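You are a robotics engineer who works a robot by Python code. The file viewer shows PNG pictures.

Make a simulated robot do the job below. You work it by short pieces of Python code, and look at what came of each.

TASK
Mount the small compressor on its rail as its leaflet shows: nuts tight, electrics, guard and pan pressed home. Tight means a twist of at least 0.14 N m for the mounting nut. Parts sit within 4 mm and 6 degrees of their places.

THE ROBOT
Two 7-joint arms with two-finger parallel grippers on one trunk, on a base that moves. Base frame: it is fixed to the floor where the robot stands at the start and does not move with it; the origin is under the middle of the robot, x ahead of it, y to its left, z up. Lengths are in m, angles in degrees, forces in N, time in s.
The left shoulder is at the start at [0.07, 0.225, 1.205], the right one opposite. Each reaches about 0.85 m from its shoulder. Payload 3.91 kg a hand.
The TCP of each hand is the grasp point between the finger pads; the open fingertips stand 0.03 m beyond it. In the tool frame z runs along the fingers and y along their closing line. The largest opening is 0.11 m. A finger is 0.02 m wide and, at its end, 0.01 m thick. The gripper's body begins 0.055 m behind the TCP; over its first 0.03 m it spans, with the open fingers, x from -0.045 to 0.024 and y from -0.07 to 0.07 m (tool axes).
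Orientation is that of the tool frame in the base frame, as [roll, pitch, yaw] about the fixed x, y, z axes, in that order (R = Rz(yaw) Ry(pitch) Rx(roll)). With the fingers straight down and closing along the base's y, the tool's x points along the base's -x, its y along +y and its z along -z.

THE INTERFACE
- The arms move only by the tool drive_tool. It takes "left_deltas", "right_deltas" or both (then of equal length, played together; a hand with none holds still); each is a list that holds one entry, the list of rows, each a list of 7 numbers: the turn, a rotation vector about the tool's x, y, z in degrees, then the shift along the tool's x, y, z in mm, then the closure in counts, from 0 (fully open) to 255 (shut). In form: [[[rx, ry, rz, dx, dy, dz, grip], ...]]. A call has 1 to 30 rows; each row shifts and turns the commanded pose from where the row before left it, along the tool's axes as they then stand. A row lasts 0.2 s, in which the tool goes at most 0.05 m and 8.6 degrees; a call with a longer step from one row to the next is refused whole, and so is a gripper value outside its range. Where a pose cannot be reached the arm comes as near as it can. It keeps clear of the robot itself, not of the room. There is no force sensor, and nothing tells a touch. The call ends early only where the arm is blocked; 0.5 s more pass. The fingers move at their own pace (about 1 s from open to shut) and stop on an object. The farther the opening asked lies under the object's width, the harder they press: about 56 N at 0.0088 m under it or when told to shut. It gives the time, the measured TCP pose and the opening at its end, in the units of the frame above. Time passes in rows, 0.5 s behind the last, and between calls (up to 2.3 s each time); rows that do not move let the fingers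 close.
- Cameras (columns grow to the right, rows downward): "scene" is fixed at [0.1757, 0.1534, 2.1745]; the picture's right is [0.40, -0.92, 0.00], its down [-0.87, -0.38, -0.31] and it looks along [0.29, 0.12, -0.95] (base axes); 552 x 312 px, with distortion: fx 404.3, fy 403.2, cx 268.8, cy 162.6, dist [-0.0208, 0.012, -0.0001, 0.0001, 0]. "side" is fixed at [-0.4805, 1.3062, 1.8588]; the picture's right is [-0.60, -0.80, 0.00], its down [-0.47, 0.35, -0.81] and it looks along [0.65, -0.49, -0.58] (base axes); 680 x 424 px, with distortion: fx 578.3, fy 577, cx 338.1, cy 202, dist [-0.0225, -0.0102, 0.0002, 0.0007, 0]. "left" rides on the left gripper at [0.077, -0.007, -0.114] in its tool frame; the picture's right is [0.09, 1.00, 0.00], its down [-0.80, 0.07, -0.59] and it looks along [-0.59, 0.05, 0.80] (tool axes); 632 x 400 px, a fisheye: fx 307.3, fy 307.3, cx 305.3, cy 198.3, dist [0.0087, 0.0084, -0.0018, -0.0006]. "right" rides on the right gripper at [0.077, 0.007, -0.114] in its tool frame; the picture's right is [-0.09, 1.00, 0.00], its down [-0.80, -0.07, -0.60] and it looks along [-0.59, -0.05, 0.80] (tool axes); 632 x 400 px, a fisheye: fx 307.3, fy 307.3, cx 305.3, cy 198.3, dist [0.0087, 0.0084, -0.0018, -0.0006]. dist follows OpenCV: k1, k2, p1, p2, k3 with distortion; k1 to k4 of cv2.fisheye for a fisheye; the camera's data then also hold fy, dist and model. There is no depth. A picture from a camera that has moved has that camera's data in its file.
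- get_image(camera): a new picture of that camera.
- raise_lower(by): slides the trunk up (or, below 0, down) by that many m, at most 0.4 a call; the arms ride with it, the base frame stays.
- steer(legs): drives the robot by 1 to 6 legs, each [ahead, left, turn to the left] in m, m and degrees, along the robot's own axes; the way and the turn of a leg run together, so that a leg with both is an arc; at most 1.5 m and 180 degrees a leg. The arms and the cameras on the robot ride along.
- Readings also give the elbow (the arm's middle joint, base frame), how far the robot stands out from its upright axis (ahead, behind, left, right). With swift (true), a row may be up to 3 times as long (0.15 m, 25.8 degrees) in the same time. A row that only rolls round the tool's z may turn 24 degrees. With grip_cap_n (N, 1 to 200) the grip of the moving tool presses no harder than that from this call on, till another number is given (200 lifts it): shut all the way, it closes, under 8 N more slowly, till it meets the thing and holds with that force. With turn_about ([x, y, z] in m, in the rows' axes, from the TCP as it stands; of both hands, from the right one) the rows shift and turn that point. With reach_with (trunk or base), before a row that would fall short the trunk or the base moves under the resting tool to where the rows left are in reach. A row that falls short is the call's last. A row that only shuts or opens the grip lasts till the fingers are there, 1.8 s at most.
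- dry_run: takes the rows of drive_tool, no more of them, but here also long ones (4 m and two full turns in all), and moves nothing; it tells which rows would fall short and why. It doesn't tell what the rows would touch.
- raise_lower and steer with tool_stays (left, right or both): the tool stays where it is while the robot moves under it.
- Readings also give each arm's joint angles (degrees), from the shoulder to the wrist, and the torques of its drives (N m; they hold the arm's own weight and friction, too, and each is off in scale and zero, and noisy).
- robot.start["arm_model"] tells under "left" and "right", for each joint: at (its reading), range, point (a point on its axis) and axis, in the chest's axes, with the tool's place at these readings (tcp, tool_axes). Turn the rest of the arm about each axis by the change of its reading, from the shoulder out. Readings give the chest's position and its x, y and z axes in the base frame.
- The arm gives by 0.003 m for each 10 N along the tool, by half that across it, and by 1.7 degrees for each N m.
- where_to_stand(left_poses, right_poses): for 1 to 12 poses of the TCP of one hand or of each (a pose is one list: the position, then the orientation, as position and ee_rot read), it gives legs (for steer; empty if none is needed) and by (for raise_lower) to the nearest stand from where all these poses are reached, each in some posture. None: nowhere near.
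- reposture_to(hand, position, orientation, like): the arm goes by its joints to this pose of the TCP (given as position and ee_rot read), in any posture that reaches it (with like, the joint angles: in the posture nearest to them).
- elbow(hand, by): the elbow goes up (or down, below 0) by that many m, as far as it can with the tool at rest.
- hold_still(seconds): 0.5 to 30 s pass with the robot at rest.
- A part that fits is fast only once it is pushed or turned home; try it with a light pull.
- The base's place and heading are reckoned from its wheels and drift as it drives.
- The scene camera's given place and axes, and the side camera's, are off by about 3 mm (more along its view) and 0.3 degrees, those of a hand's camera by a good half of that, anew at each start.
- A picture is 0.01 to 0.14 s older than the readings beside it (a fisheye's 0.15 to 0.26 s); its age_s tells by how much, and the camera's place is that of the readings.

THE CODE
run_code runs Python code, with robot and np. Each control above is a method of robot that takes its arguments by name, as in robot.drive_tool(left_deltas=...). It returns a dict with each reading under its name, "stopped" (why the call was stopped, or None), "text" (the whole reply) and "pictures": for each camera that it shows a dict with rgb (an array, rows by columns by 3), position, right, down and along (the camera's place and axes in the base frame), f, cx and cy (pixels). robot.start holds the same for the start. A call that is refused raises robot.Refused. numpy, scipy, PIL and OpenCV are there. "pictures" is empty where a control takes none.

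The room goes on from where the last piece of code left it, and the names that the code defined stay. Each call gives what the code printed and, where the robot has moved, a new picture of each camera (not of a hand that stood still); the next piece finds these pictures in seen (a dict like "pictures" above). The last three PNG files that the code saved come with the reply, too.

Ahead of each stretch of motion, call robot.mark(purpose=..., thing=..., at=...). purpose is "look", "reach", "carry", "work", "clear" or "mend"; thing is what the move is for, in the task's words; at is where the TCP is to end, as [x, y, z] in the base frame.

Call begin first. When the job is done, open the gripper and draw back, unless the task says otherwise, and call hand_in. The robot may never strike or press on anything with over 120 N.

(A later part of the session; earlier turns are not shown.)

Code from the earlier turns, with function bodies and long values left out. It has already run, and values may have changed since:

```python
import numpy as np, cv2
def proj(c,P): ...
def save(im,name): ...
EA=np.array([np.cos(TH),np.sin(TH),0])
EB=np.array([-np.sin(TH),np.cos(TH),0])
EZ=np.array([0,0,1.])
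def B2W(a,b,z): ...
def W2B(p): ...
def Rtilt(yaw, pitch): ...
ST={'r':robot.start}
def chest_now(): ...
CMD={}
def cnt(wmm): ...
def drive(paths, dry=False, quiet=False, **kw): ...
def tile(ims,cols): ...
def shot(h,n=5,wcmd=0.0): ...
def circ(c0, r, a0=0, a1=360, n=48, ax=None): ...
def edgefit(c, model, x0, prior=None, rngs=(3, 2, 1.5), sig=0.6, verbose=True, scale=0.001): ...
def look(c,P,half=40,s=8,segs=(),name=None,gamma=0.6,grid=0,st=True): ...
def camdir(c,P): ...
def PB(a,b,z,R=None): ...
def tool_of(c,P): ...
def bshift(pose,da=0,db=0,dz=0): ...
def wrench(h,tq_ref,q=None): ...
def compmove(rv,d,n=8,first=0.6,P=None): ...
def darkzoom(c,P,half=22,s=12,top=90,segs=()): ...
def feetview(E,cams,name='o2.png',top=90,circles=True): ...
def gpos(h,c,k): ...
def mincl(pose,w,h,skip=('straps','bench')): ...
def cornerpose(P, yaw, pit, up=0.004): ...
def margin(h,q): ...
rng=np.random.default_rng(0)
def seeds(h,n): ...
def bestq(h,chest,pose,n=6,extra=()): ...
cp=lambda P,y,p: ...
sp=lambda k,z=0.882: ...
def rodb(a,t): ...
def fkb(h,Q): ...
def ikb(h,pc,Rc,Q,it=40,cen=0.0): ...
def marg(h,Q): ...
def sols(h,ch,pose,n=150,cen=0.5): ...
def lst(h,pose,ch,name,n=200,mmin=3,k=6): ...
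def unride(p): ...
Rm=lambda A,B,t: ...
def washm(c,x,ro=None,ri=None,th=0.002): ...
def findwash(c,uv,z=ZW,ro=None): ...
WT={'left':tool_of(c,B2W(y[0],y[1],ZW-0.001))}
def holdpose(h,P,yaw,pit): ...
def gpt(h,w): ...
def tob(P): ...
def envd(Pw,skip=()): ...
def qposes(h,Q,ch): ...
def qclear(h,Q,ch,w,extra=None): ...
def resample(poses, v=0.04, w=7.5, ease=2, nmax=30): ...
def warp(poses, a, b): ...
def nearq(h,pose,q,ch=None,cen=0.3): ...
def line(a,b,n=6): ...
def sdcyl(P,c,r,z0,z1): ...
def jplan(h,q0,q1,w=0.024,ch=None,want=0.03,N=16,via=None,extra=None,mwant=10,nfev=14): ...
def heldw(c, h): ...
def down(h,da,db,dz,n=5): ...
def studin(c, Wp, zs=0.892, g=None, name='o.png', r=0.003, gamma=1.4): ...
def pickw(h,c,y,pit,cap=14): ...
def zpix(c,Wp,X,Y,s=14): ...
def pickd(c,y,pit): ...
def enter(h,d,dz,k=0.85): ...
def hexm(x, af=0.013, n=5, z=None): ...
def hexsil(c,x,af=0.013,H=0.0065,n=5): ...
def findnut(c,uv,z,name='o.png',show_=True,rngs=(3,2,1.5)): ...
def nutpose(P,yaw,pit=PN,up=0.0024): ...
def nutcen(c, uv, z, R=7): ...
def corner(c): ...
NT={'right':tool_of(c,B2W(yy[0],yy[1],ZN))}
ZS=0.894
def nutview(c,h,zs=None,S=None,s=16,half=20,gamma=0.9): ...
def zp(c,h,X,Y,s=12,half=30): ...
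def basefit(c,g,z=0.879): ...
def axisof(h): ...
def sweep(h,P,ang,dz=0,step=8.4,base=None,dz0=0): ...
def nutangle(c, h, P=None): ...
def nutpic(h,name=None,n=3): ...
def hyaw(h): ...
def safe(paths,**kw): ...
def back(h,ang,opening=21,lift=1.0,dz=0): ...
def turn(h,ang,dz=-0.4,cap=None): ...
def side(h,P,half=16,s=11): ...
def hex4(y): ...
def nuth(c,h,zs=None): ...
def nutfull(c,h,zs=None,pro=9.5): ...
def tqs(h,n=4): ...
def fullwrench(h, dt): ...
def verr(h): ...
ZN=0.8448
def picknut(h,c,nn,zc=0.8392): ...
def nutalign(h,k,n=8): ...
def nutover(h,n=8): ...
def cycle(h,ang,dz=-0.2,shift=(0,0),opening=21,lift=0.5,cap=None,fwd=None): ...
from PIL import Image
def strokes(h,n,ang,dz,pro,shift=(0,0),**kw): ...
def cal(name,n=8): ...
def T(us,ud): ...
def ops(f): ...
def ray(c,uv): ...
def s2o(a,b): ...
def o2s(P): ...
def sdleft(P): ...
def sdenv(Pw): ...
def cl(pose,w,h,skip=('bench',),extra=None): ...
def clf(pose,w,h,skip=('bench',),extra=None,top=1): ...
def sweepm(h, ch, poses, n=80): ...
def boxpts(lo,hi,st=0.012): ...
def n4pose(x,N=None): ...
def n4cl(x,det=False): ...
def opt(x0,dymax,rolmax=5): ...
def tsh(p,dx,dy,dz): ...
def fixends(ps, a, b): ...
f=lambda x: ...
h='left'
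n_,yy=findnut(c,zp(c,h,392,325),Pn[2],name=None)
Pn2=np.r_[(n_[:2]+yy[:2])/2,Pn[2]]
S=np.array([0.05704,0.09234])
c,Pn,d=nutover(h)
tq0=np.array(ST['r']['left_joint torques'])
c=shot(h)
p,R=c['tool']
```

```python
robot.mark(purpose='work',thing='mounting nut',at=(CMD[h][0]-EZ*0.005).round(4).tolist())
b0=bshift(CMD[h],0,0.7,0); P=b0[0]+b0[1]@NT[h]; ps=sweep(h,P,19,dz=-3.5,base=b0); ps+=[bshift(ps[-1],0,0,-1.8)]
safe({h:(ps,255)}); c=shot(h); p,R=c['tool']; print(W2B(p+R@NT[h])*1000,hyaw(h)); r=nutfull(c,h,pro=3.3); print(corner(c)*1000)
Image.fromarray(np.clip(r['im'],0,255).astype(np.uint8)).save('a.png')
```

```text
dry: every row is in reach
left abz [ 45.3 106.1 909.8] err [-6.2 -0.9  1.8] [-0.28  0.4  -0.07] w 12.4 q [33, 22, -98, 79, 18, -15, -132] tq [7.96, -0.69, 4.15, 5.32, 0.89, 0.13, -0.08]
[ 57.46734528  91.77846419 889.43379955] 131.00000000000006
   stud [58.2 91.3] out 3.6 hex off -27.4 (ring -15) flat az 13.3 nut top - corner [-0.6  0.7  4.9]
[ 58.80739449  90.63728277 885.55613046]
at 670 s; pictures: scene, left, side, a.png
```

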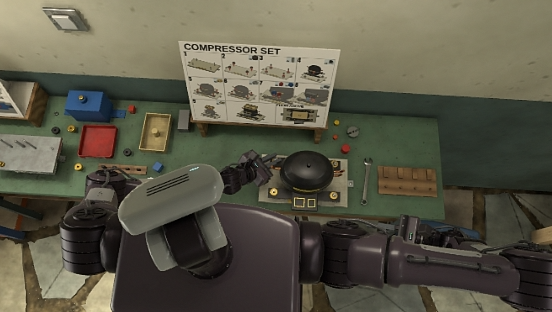

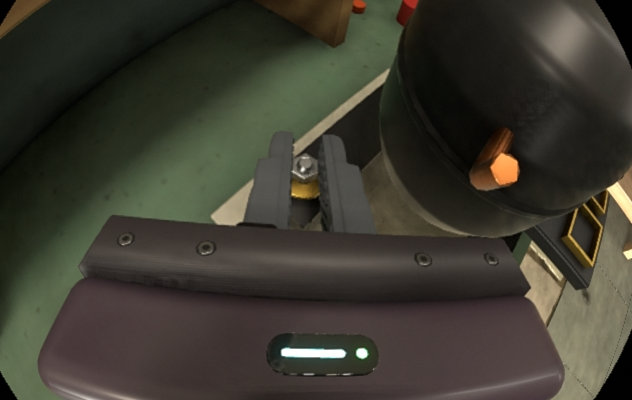

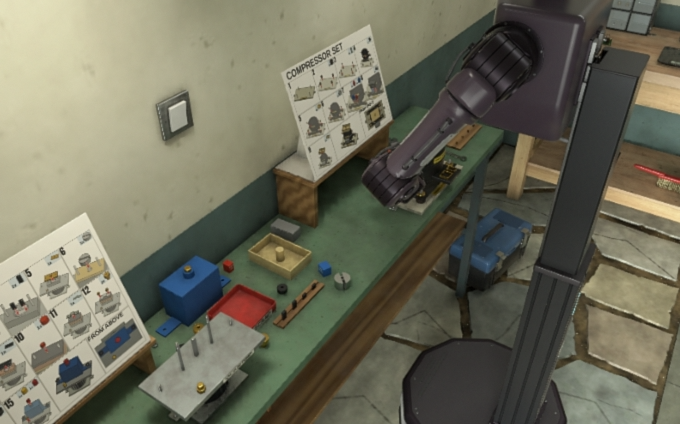

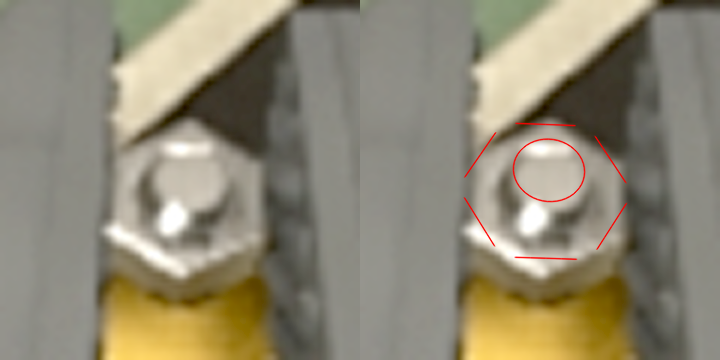

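```python
P=axisof(h); b0=bshift(CMD[h],0,0,-1.3); ps=[b0]+sweep(h,P,-40,dz=-0.4,base=b0)
safe({h:(ps,255)}); c=shot(h); p,R=c['tool']; print(W2B(p+R@NT[h])*1000,hyaw(h),corner(c)*1000)
def nv(c,h,s=10,half=24): p,R=c['tool']; return look(c,p+R@NT[h],half,s,[])
IM=[nv(c,h)]; save(IM[0],'a.png')
```

```text
dry: every row is in reach
left abz [ 57.6 109.1 909.5] err [-5.7 -2.2  3.2] [-0.71  0.4  -0.18] w 12.4 q [51, 18, -106, 62, -8, 24, -136] tq [12.54, 0.36, 5.28, 2.18, 0.71, -0.29, -0.05]
[ 57.24640182  91.67471754 888.90289822] 91.0 [ 57.51237228  89.94061209 885.02262986]
at 672 s; pictures: scene, left, side, a.png
```

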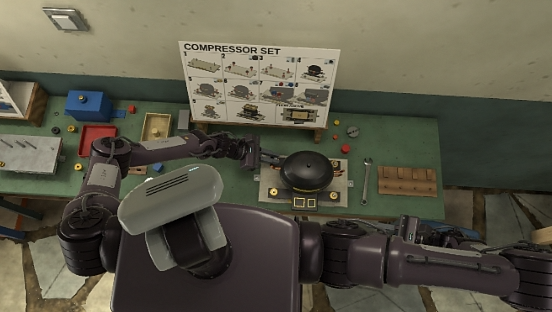

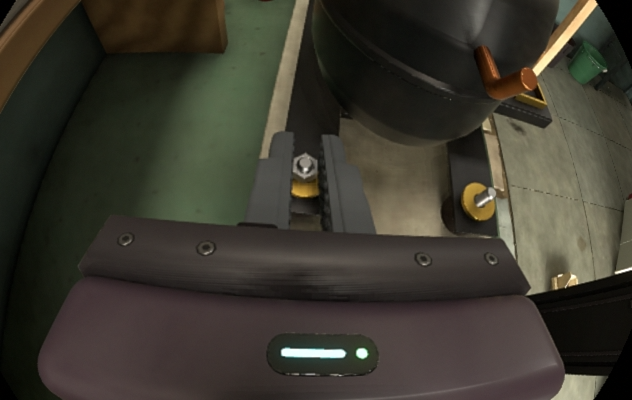

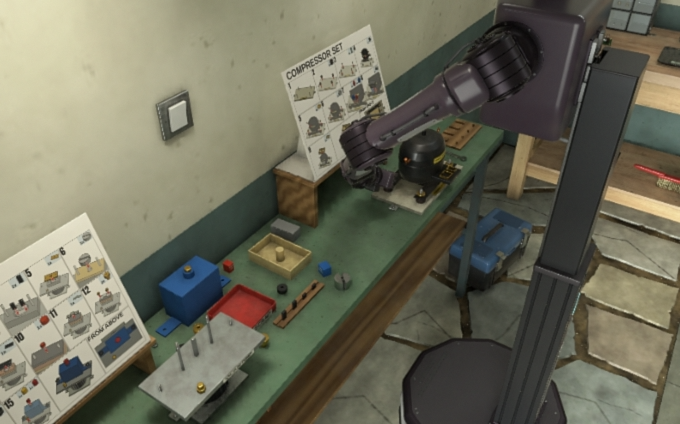

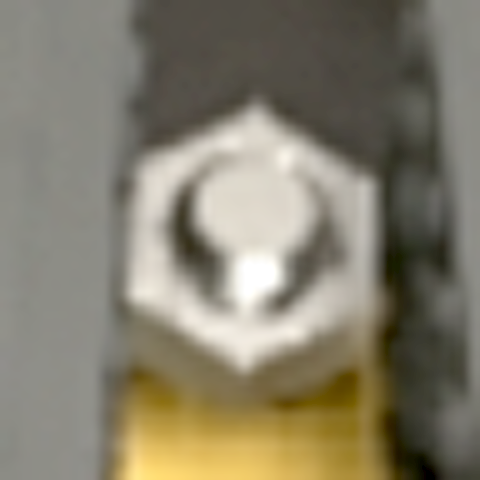

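```python
def cyc(h,ang,dzb=0,dzf=-0.2,shift=(0,0),opening=21,cap=None,fwd=None):
    P=axisof(h); b=sweep(h,P,ang,dz=0,dz0=dzb); n=len(b); b=[bshift(p,shift[0]*(i+1)/n,shift[1]*(i+1)/n,0) for i,p in enumerate(b)]
    P2=b[-1][0]+b[-1][1]@NT[h]; t=sweep(h,P2,-(ang if fwd is None else fwd),dz=0,dz0=dzf,base=b[-1]); kw={} if cap is None else dict(grip_cap_n=cap)
    paths={h:([CMD[h]]+b+[b[-1]]+t,[cnt(opening)]*(n+1)+[255]*(len(t)+1))}
    r=drive(paths,dry=True,quiet=True)
    if 'every row' not in r['text']: raise RuntimeError(r['text'])
    return drive(paths,**kw)
def rep(h):
    c=shot(h); IM.append(nv(c,h)); print('     corner',(corner(c)*1000).round(1),'verr %.2f'%verr(h)); return c
cyc(h,46,1.0,-1.5,(0,0.5),cap=200); c=rep(h)
cyc(h,46,1.3,-1.3); c=rep(h)
save(tile(IM[-3:],3),'a.png')
```

```text
dry: every row is in reach
left abz [ 57.5 112.1 906.5] err [-5.8  0.3  0.7] [-0.38  0.4  -0.07] w 11.9 q [50, 18, -106, 62, -8, 24, -136] tq [13.24, -0.8, 5.79, 2.77, 1.03, 0.04, -0.15]
     corner [ 57.1  92.1 883. ] verr -0.28
dry: every row is in reach
left abz [ 58.3 113.  908. ] err [-5.   1.2  2.2] [-0.68  0.4  -0.07] w 11.9 q [50, 18, -106, 62, -8, 24, -136] tq [12.57, -1.15, 5.15, 3.03, 0.7, -0.15, 0.01]
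     corner [ 57.8  93.1 883.3] verr -0.54
at 681 s; pictures: scene, side, a.png
```

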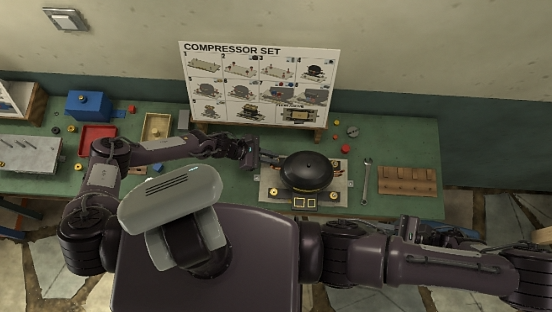

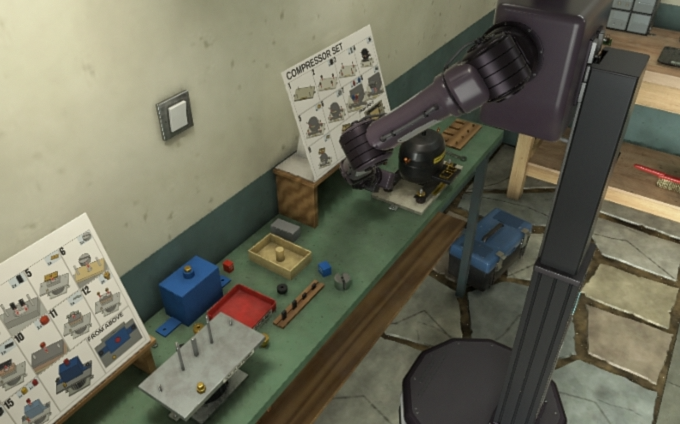

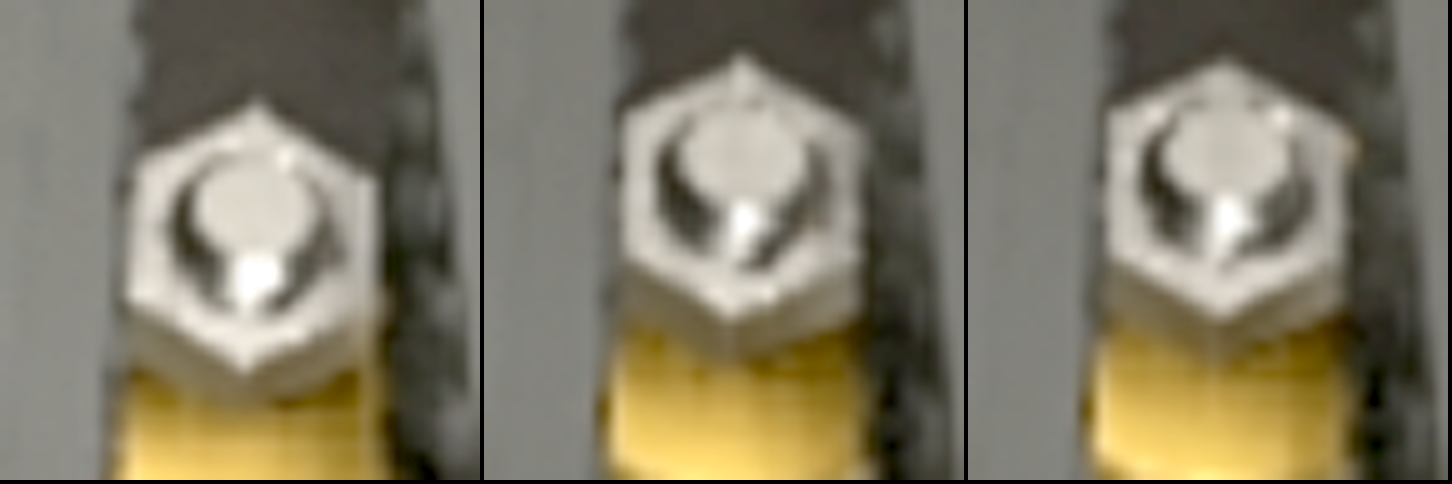

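```python
def nutm(c,h,S0,pro,a0=0):
    # stud top and nut top from one picture
    p,R=c['tool']; ya=np.degrees(np.arctan2(R[:,1]@EB,R[:,1]@EA)); g=cv2.GaussianBlur(c['rgb'].astype(np.float32)[:,:,2],(0,0),0.6); best=None
    H=lambda y:hexm([y[0],y[1],y[2],np.radians(ya+a0)],0.0128)
    def val(P):
        q=proj(c,P).astype(np.float32); return cv2.remap(g,q[:,:1],q[:,1:],cv2.INTER_LINEAR).ravel()
    z=ZS-pro/1000
    for da in np.arange(-3,3.1,.5):
        for db in np.arange(-3,3.1,.5):
            y=[S0[0]+da/1000,S0[1]+db/1000,z]; i=np.vstack([hexm([y[0],y[1],z,np.radians(ya+a0)],0.0114)[k] for k in(1,2,4,5)]); o=np.vstack([hexm([y[0],y[1],z,np.radians(ya+a0)],0.0146)[k] for k in(1,2,4,5)])
            s=val(i).mean()-val(o).mean()
            if best is None or s>best[0]: best=(s,y)
    y=edgefit(c,lambda y:[H([y[0],y[1],z])[k] for k in(1,2,4,5)],best[1][:2],rngs=(1.2,1.0),verbose=False)
    dd=camdir(c,B2W(y[0],y[1],ZS)); s=edgefit(c,lambda s:[circ(B2W(s[0],s[1],ZS),0.003,dd+30,dd+85,6),circ(B2W(s[0],s[1],ZS),0.003,dd-85,dd-30,6)],y,rngs=(2,1.2),verbose=False)
    r=ray(c,proj(c,B2W(y[0],y[1],z))[0]); rb=np.array([r@EA,r@EB,r[2]]); t=(s-y)@rb[:2]/(rb[:2]@rb[:2]); zt=z+t*rb[2]
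    im=look(c,B2W(y[0],y[1],z),22,9,H([y[0],y[1],z])+[circ(B2W(s[0],s[1],ZS),0.003)])
    return s,(ZS-zt)*1000,im
s,out,im=nutm(c,h,[0.0573,0.0917],4); print(s,out); save(im,'a.png')
```

```text
[0.05791494 0.0928597 ] 3.3782490781808505
at 681 s; pictures: a.png
```

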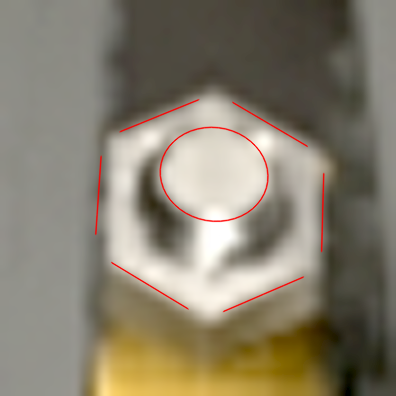

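```python
ST['out']=3.4; ST['n']=3; ST['S']=s; ST['k']=corner(c)
def strokesL(h,n,ang,ahead=1.2,zmin=0.8805,pitch=0.17):
    ims=[]
    for i in range(n):
        fw=CMD[h][1][:,2]; fw=np.array([fw@EA,fw@EB]); fw/=np.linalg.norm(fw)
        e=(ST['S']+fw*ahead/1000-ST['k'][:2])*1000; sh=np.clip(0.45*e,-1,1); zt=max(zmin,ZS-ST['out']/1000-0.0072); dz=float(np.clip(0.4*(zt-ST['k'][2])*1000,-0.7,0.5))
        cyc(h,ang,dz+0.25,-0.25,tuple(sh)); c=shot(h); ST['n']+=1
        s,out,im=nutm(c,h,ST['S'],ST['out']+pitch); ST['out']=0.5*(ST['out']+pitch+out); ST['S']=s; ST['k']=corner(c); ims.append(im)
        print('   #%d out %.1f stud'%(ST['n'],out),(s*1000).round(1),'corner',(ST['k']*1000).round(1),'verr %.2f'%verr(h))
        if c['w']>0.0124 or c['w']<0.011: print('cams?'); break
    save(tile(ims,4),'a.png')
strokesL(h,6,46)
```

```text
dry: every row is in reach
left abz [ 57.3 111.3 905.2] err [-6.   0.1 -0.7] [-0.58  0.4  -0.07] w 11.9 q [50, 18, -106, 62, -8, 24, -137] tq [11.61, -0.69, 4.5, 3.29, 0.48, 0.27, -0.16]
   #4 out 3.6 stud [57.3 92.9] corner [ 57.3  91.2 881.1] verr -0.45
dry: every row is in reach
left abz [ 57.4 111.5 905.2] err [-6.   0.1 -1.2] [-0.55 -0.    0.03] w 11.9 q [50, 18, -105, 62, -9, 24, -137] tq [12.39, -2.79, 5.77, 4.92, 0.86, 1.04, 0.01]
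   #5 out 3.8 stud [57.7 92.8] corner [ 57.7  91.6 880.9] verr -0.48
dry: every row is in reach
left abz [ 57.4 111.1 905.7] err [-6.  -0.3 -1.2] [-0.47  0.3  -0.02] w 11.9 q [50, 18, -105, 62, -9, 24, -137] tq [12.02, -1.48, 5.04, 3.71, 0.61, 0.31, 0.01]
   #6 out 3.9 stud [57.1 92.4] corner [ 57.   90.9 882.1] verr -0.38
dry: every row is in reach
left abz [ 57.3 111.4 906.5] err [-6.2 -0.2 -0.7] [-0.47  0.   -0.02] w 11.8 q [50, 18, -105, 62, -10, 24, -137] tq [13.52, -2.53, 6.83, 4.39, 1.33, 0.8, 0.02]
   #7 out 4.2 stud [57.6 92.8] corner [ 57.6  91.7 882.8] verr -0.38
dry: every row is in reach
left abz [ 57.2 111.1 906.5] err [-6.3 -0.4 -0.7] [-0.23  0.   -0.23] w 11.8 q [50, 18, -104, 62, -10, 23, -138] tq [12.79, -2.93, 6.59, 4.47, 1.06, 0.81, 0.02]
   #8 out 4.3 stud [57.3 92.6] corner [ 57.3  91.  882.6] verr -0.07
dry: every row is in reach
left abz [ 57.2 111.4 906.6] err [-6.3 -0.2 -0.5] [-0.33  0.   -0.23] w 11.9 q [50, 18, -104, 62, -10, 23, -138] tq [13.59, -3.43, 6.99, 4.73, 1.32, 0.62, 0.07]
   #9 out 4.6 stud [57.5 93.1] corner [ 57.5  91.7 882.3] verr -0.15
at 711 s; pictures: scene, side, a.png
```

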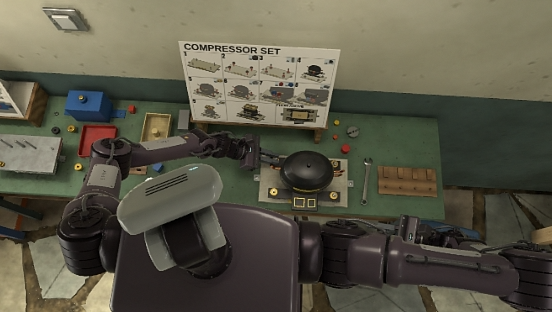

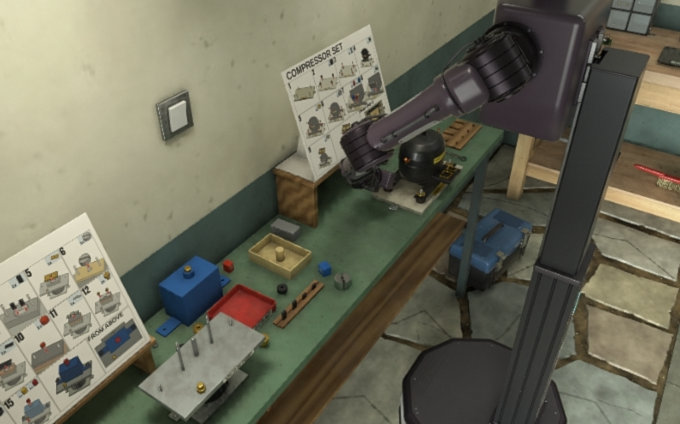

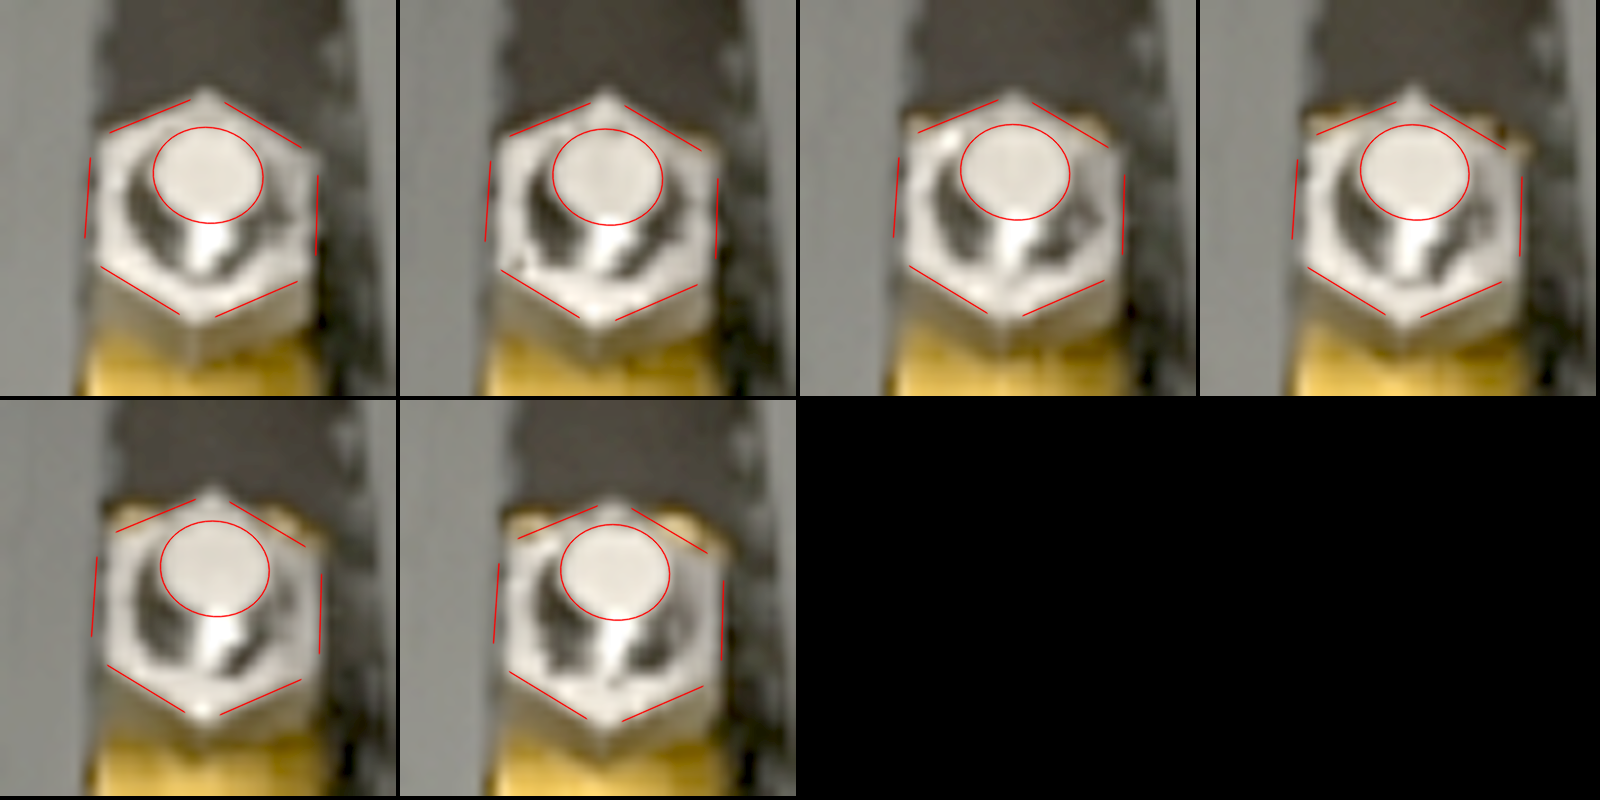

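```python
strokesL(h,8,46)
```

```text
dry: every row is in reach
left abz [ 57.  110.6 906.7] err [-6.5 -1.2 -0.4] [-0.43  0.1  -0.23] w 11.8 q [49, 18, -104, 62, -10, 23, -138] tq [12.55, -3.43, 7.07, 4.8, 1.27, 1.04, 0.06]
   #10 out 4.8 stud [56.9 92.3] corner [ 57.   90.6 882.9] verr -0.24
dry: every row is in reach
left abz [ 57.7 111.  905.8] err [-5.8 -0.9 -1. ] [-0.41  0.1  -0.18] w 11.9 q [49, 18, -104, 62, -10, 23, -138] tq [12.53, -2.81, 6.6, 4.78, 1.09, 0.95, -0.05]
   #11 out 5.0 stud [57.7 92.8] corner [ 57.7  90.8 881.5] verr -0.25
dry: every row is in reach
left abz [ 57.6 111.1 906.1] err [-5.9 -1.3 -0.8] [-0.34  0.   -0.29] w 11.9 q [49, 18, -104, 62, -10, 23, -138] tq [12.54, -3.12, 6.71, 4.58, 1.13, 0.82, 0.05]
   #12 out 5.4 stud [57.7 92.7] corner [ 57.7  90.8 881.7] verr -0.14
dry: every row is in reach
left abz [ 57.8 111.2 905.9] err [-5.8 -1.4 -0.9] [-0.51  0.2  -0.18] w 11.9 q [49, 18, -103, 62, -11, 24, -138] tq [12.65, -1.87, 5.66, 3.99, 0.92, 0.37, 0.02]
   #13 out 5.5 stud [57.6 92.9] corner [ 57.5  91.1 881.8] verr -0.34
dry: every row is in reach
left abz [ 57.7 111.3 905.3] err [-5.9 -1.6 -1.3] [-0.16  0.2  -0.34] w 11.9 q [49, 18, -103, 62, -11, 23, -139] tq [12.25, -2.21, 6.19, 5.1, 0.79, 0.64, 0.02]
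   #14 out 6.1 stud [57.1 92.7] corner [ 57.1  91.2 881.3] verr 0.05
dry: every row is in reach
left abz [ 57.6 111.  904.3] err [-6.  -2.1 -2.2] [-0.54  0.1  -0.28] w 11.9 q [49, 18, -103, 62, -11, 24, -139] tq [13.07, -2.68, 6.44, 4.81, 0.93, 0.8, 0.04]
   #15 out 6.1 stud [57.2 92.8] corner [ 57.2  91.  880. ] verr -0.31
dry: every row is in reach
left abz [ 57.6 110.7 904.5] err [-6.  -2.6 -2.3] [-0.34  0.2  -0.28] w 11.9 q [49, 18, -103, 62, -11, 24, -139] tq [12.31, -2.67, 5.58, 5.2, 0.64, 0.89, 0.06]
   #16 out 6.3 stud [57.2 92.7] corner [ 57.2  90.7 880.2] verr -0.14
dry: every row is in reach
left abz [ 57.5 111.  904.2] err [-6.  -2.6 -2.7] [-0.31  0.1  -0.18] w 11.9 q [48, 18, -103, 62, -11, 23, -139] tq [12.73, -2.98, 7.0, 4.72, 1.18, 0.8, 0.01]
   #17 out 6.3 stud [57.1 93. ] corner [ 57.2  91.3 880. ] verr -0.17
at 750 s; pictures: scene, side, a.png
```

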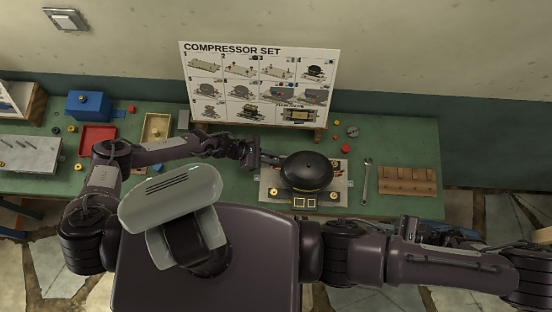

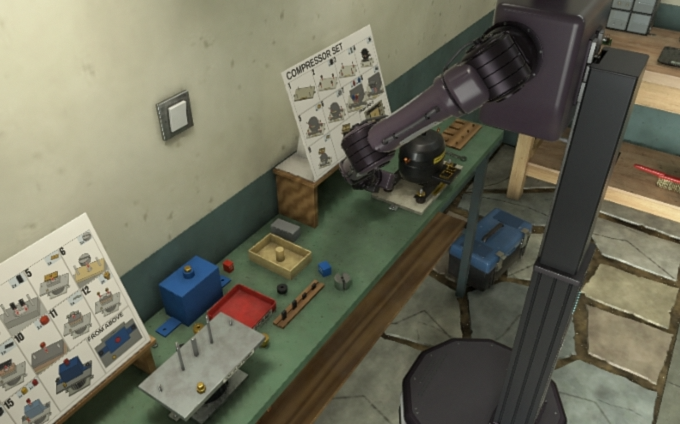

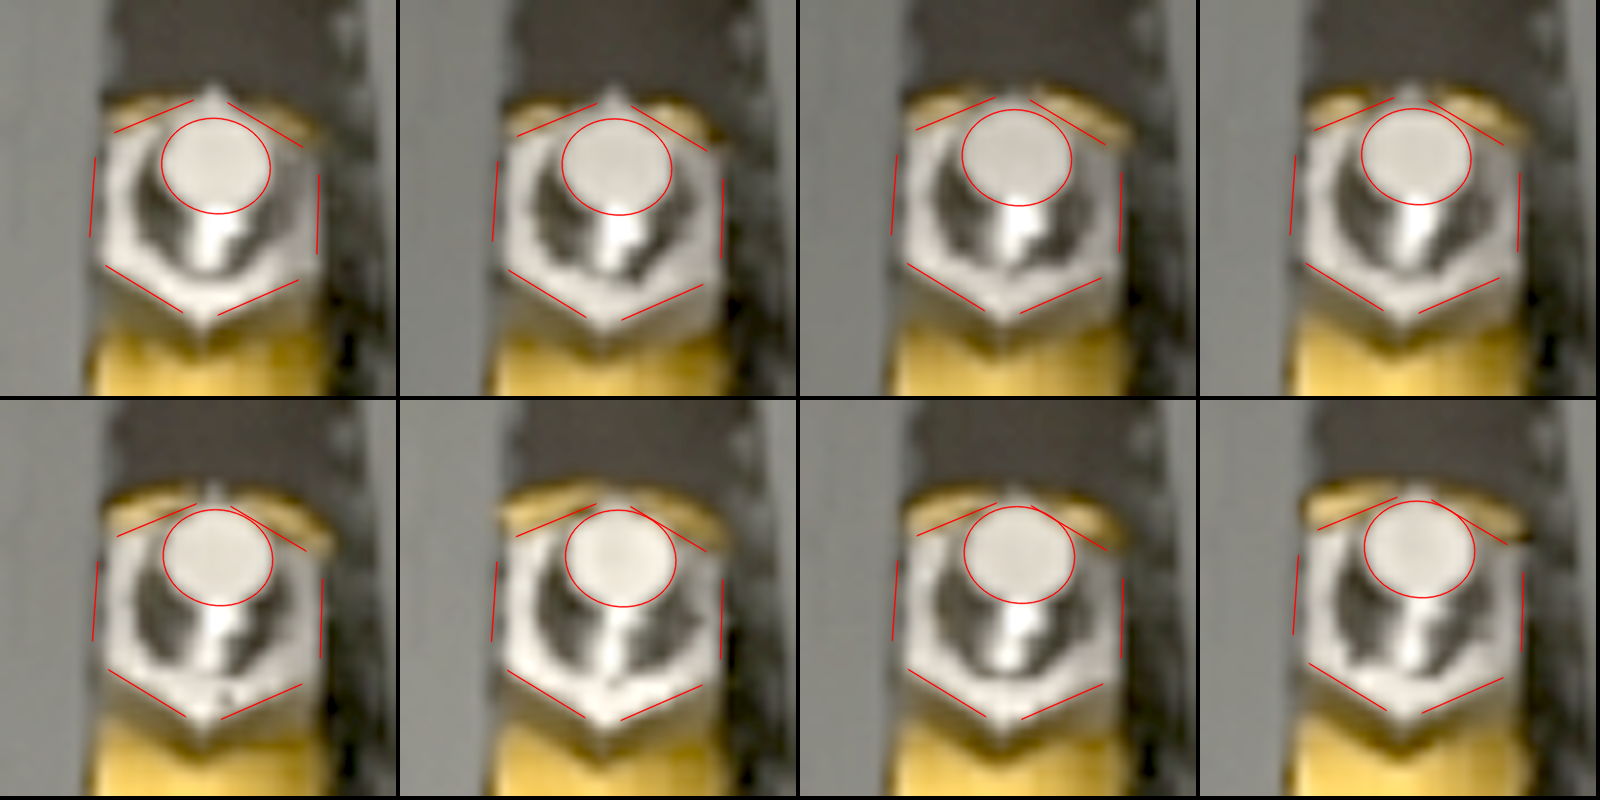

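```python
strokesL(h,9,46,zmin=0.8800)
```

```text
dry: every row is in reach
left abz [ 57.4 111.5 904.3] err [-6.1 -2.4 -2.8] [-0.2  -0.1  -0.13] w 11.9 q [48, 18, -102, 62, -11, 23, -139] tq [13.0, -2.88, 6.15, 4.9, 0.9, 0.86, 0.06]
   #18 out 6.4 stud [57.  92.3] corner [ 57.1  91.3 880.5] verr -0.10
dry: every row is in reach
left abz [ 57.6 111.  904.2] err [-5.9 -2.8 -2.8] [-0.43  0.3  -0.23] w 11.9 q [48, 18, -102, 61, -11, 24, -139] tq [12.41, -2.49, 6.01, 4.78, 0.94, 0.48, 0.02]
   #19 out 6.8 stud [57.5 92.4] corner [ 57.6  90.7 880.5] verr -0.24
dry: every row is in reach
left abz [ 57.  109.8 904.1] err [-6.5 -4.2 -2.8] [-0.38  0.5  -0.07] w 11.9 q [47, 18, -101, 61, -12, 24, -141] tq [11.68, 0.0, 4.24, 3.11, 0.28, 0.14, -0.08]
   #20 out 6.9 stud [56.8 93.2] corner [ 56.9  89.3 879.6] verr -0.29
dry: every row is in reach
left abz [ 56.6 110.1 905.1] err [-6.9 -4.9 -1.9] [-0.11  0.3  -0.18] w 21.6 q [47, 18, -101, 62, -12, 23, -141] tq [12.69, -1.21, 6.34, 4.37, 1.08, 0.73, 0.03]
   #21 out 7.0 stud [57.1 91.7] corner [ 56.7  90.6 880.5] verr 0.00
cams?
at 773 s; pictures: scene, left, side, a.png
```

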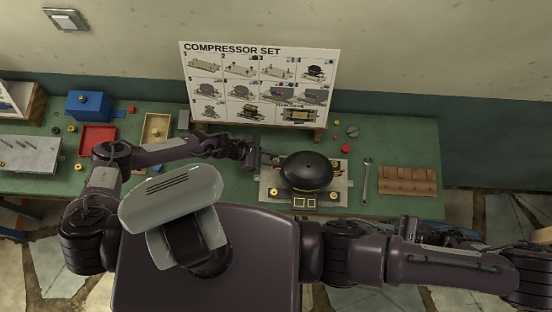

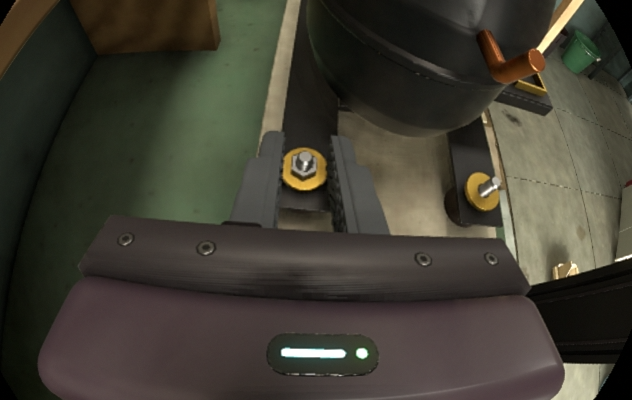

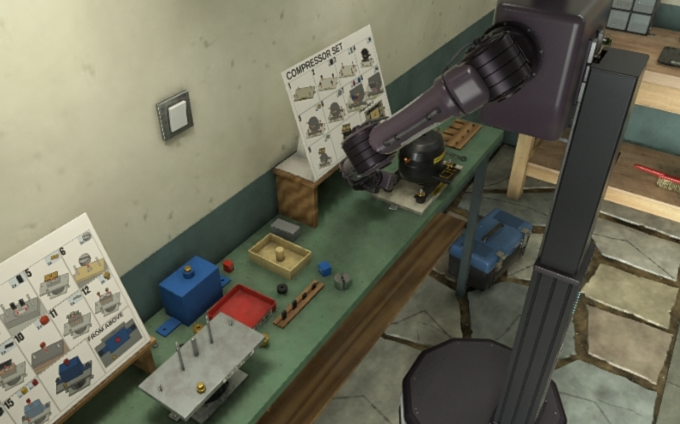

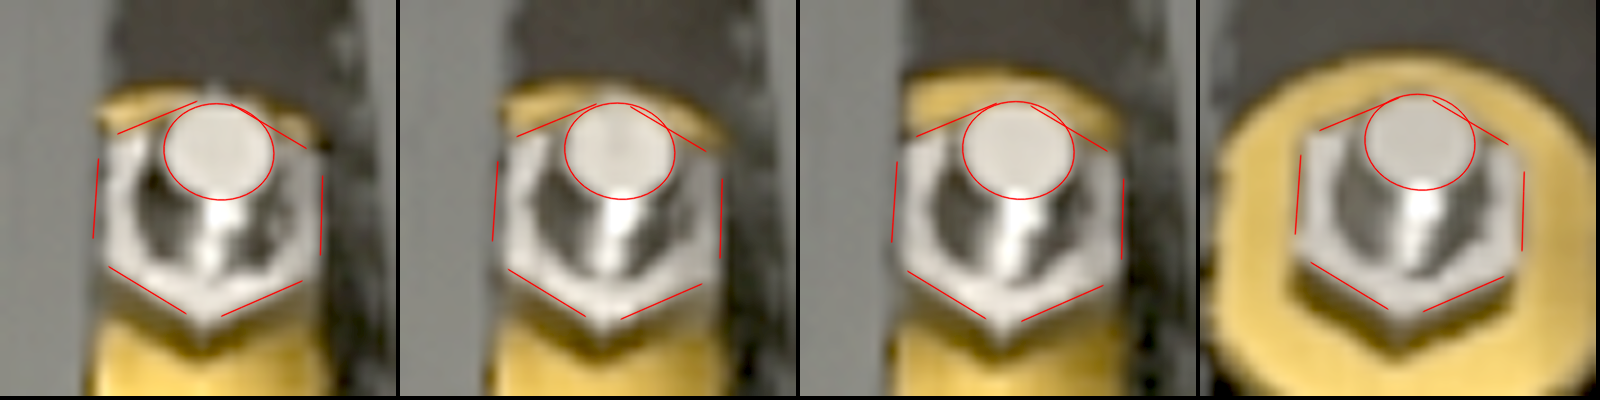

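```python
ST['n']-=1
cyc(h,46,1.9,-0.25,(0,0.8),opening=25); c=shot(h); ST['n']+=1
s,out,im=nutm(c,h,ST['S'],7.1); ST['out']=out; ST['S']=s; ST['k']=corner(c); print(out,s*1000,ST['k']*1000); save(im,'a.png')
```

```text
dry: every row is in reach
left abz [ 57.8 113.5 905.1] err [-5.6 -2.3 -3.6] [-0.4   0.   -0.13] w 11.5 q [48, 19, -101, 62, -12, 23, -141] tq [12.82, -3.02, 6.27, 5.47, 1.07, 0.67, 0.09]
7.096659682107154 [57.61987976 93.34842921] [ 57.60168397  93.46488348 880.46001167]
at 777 s; pictures: scene, left, side, a.png
```

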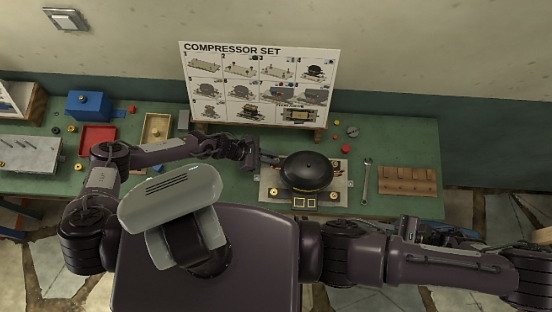

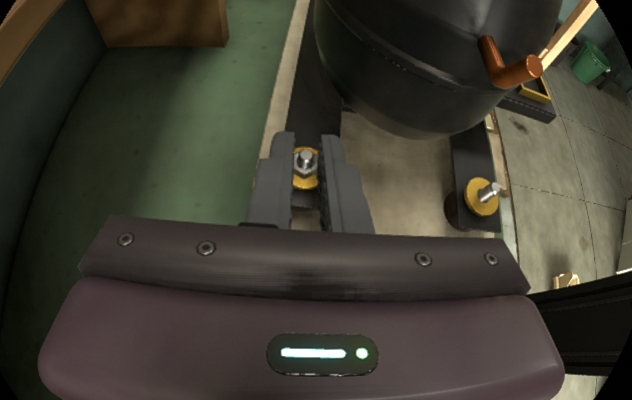

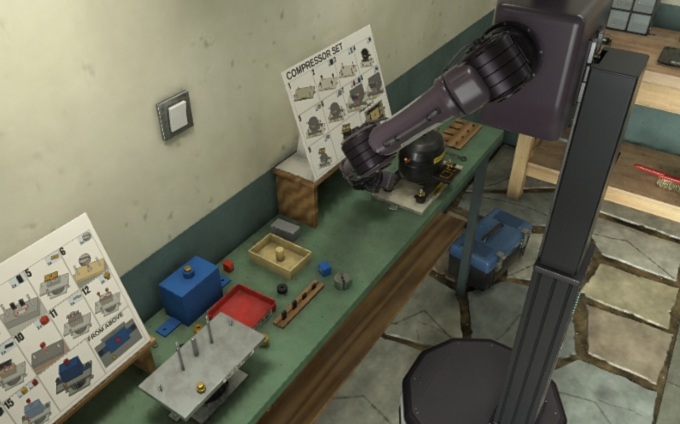

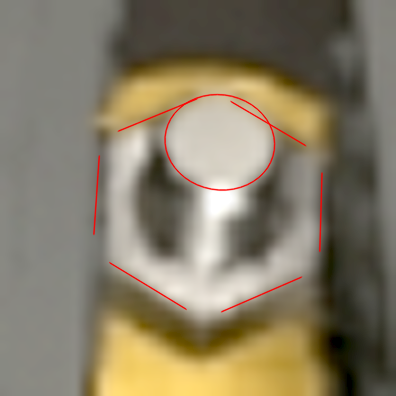

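```python
strokesL(h,5,46,zmin=0.8815)
```

```text
dry: every row is in reach
left abz [ 56.4 110.8 905.8] err [-7.1 -4.5 -3.3] [-0.43  0.2  -0.23] w 11.5 q [48, 18, -101, 62, -12, 23, -140] tq [11.3, -2.29, 5.16, 4.71, 0.54, 0.94, 0.02]
   #22 out 7.2 stud [56.8 92.8] corner [ 56.8  91.4 881.3] verr -0.24
dry: every row is in reach
left abz [ 56.3 110.6 906. ] err [-7.2 -4.7 -3.2] [-0.11  0.4  -0.18] w 11.5 q [47, 19, -100, 62, -13, 23, -142] tq [11.37, -2.43, 4.25, 5.4, -0.05, 0.97, 0.02]
   #23 out 7.3 stud [56.9 92.5] corner [ 57.   91.2 882.1] verr 0.00
dry: every row is in reach
left abz [ 56.4 110.8 905.5] err [-7.1 -4.6 -3.4] [-0.37  0.1  -0.02] w 11.6 q [47, 18, -100, 62, -14, 23, -142] tq [11.86, -3.17, 5.34, 5.83, 0.52, 1.31, -0.01]
   #24 out 7.5 stud [56.7 92.4] corner [ 56.7  91.1 881.1] verr -0.30
dry: every row is in reach
left abz [ 56.1 110.8 905.7] err [-7.4 -4.6 -3.4] [ 0.54 -0.1  -0.71] w 12.4 q [47, 19, -100, 63, -13, 22, -141] tq [12.47, -3.41, 5.94, 5.55, 0.8, 1.32, -0.2]
   #25 out 7.7 stud [56.9 92.2] corner [ 57.   91.  881.8] verr 0.83
dry: every row is in reach
left abz [ 57.3 108.2 905.6] err [-6.1 -7.2 -3.4] [ 0.41  0.2  -0.44] w 12.2 q [47, 18, -100, 62, -13, 22, -141] tq [11.43, -1.77, 4.27, 4.17, 0.07, 0.9, -0.15]
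   #26 out 7.7 stud [57.6 91.7] corner [ 57.8  88.2 881.2] verr 0.59
at 802 s; pictures: scene, left, side, a.png
```

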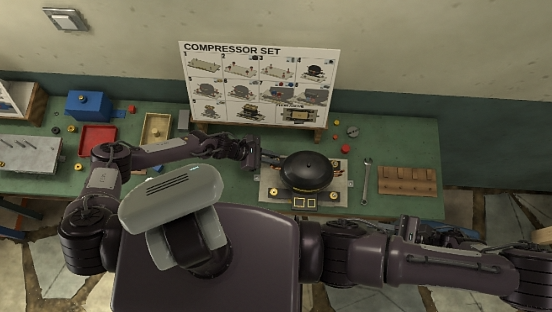

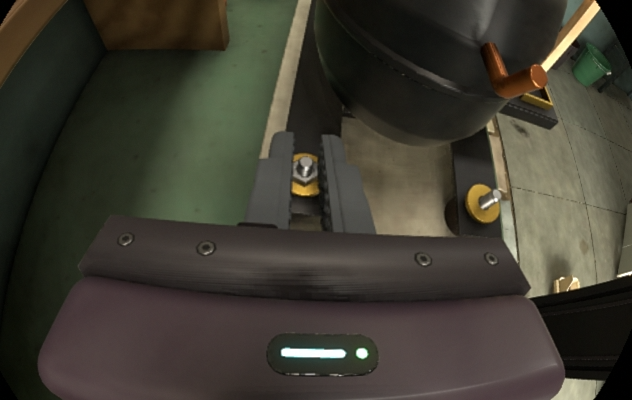

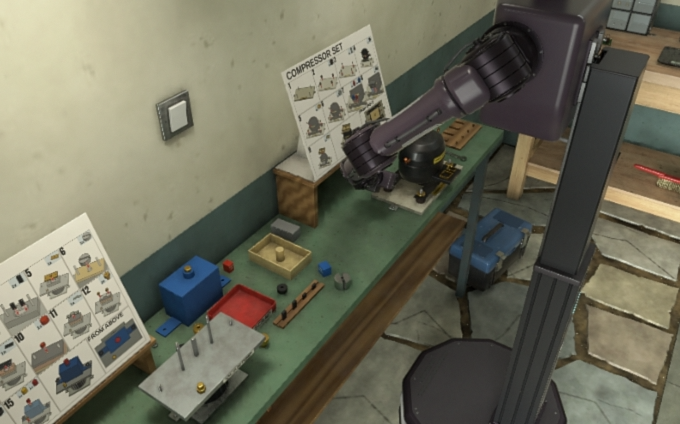

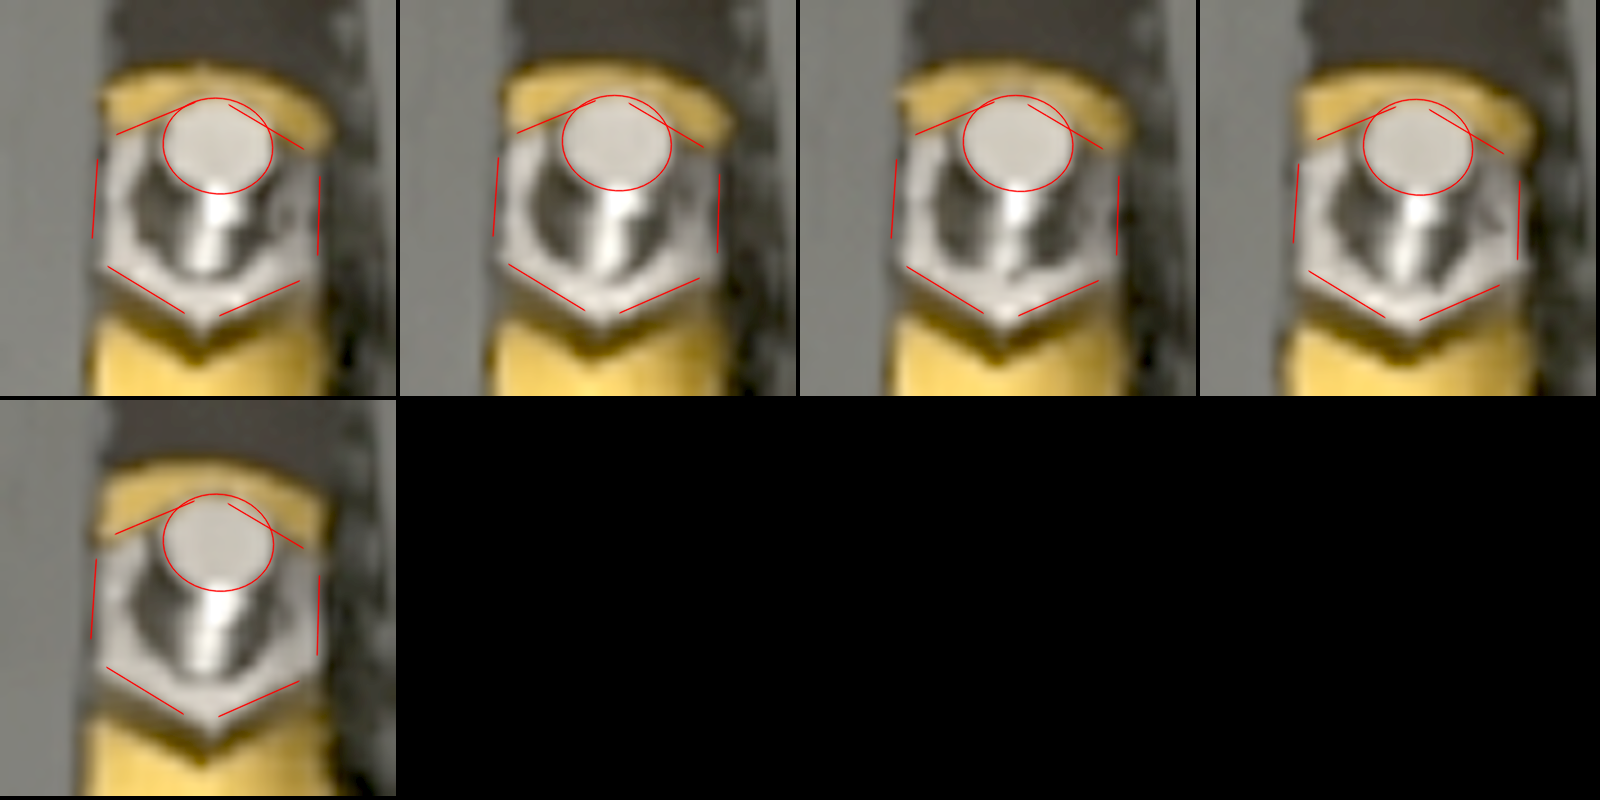

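```python
N4=np.r_[s2o(.193,.910),ZN]; print(N4)
def opt(x0,dymax,rolmax=5,n=300):
    x=np.array(x0,float); best=n4cl(x); lo=np.array([-999,-55,-rolmax,-2.5,-dymax]); hi=-lo; s=np.array([6,4,2,2,5.])
    for k in range(n):
        y=np.clip(x+rng.normal(size=5)*s*(1 if k<n//2 else 0.35),lo,hi); v=n4cl(y)
        if v>best: best,x=v,y
    return x
for dym in(15,22,30,40):
    x=opt([77,28,0,0,dym],dym,2); print(dym,x.round(1),n4cl(x,True))
ch=chest_now(); a_,b_,_=W2B(ch[0])
for zc_ in(1.44,1.3,1.22,1.16):
    c2=(ch[0]+EZ*(zc_-1.44),ch[1])
    lst('left',n4pose([78,28,0,0,25])[0],c2,'N4 %.2f'%zc_,k=3); lst('left',PB(0.10,0.76,1.04,Rtilt(82,-3)),c2,'W1',k=3)
```

```text
[0.21201213 0.89712406 0.8448    ]
15 [70.4 27.   1.6  1.3 13. ] [(4.0, 'bluebox', 'body'), (4.3, 'stand2', 'body'), (8.8, 'knobs', 'finger'), (20.0, 'tabs', 'tip')]
22 [73.7 27.7  2.   0.3 22. ] [(6.3, 'bluebox', 'body'), (6.3, 'knobs', 'finger'), (7.5, 'stand2', 'body'), (22.1, 'tabs', 'tip')]
30 [72.7 27.4  2.   2.  30. ] [(7.4, 'bluebox', 'body'), (7.4, 'stand2', 'body'), (8.3, 'knobs', 'finger'), (20.7, 'pump', 'body')]
40 [78.5 25.6  2.   2.3 37.7] [(11.8, 'stand2', 'body'), (11.9, 'knobs', 'finger'), (12.4, 'bluebox', 'body'), (14.1, 'pump', 'carr')]
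N4 1.44 0
W1 49
     m 16 [33, 25, 47, 52, -58, -99, 89] elbow [-153, 557, 1228]
     m 15 [85, 22, 121, 47, 68, 16, -81] elbow [-40, 546, 1411]
     m 15 [30, 21, 45, 60, -35, -99, 69] elbow [-161, 539, 1212]
N4 1.30 0
W1 16
     m 18 [115, 21, 128, 68, 56, 40, -99] elbow [-56, 539, 1411]
     m  8 [-46, 138, -12, 74, -25, 49, -156] elbow [-138, 619, 1445]
     m  4 [101, 17, 109, 58, 80, 21, -83] elbow [-32, 522, 1354]
N4 1.22 41
     m  7 [46, 38, 6, 33, 0, -68, 48] elbow [-126, 602, 1074]
     m  5 [49, 33, 12, 30, 21, -65, 26] elbow [-108, 585, 1077]
     m  5 [49, 43, -4, 29, -21, -65, 72] elbow [-130, 620, 1093]
W1 19
     m 21 [126, 20, 126, 69, 59, 49, -98] elbow [-78, 534, 1376]
     m  9 [135, 23, 137, 75, 33, 56, -116] elbow [-107, 548, 1404]
     m  5 [-36, 142, -15, 75, -32, 56, -160] elbow [-157, 605, 1402]
N4 1.16 57
     m 13 [45, 39, 8, 43, -3, -77, 49] elbow [-133, 610, 1016]
     m 11 [48, 35, 10, 40, 22, -75, 24] elbow [-114, 592, 1016]
     m 11 [48, 44, 2, 39, -26, -74, 72] elbow [-137, 627, 1035]
W1 8
     m 19 [135, 21, 128, 68, 56, 58, -99] elbow [-105, 537, 1349]
     m  9 [142, 23, 137, 74, 30, 63, -117] elbow [-131, 544, 1369]
     m  5 [-39, 133, 11, 60, -77, 49, 167] elbow [-164, 632, 1315]
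at 802 s; pictures: none, as the robot has not moved
```

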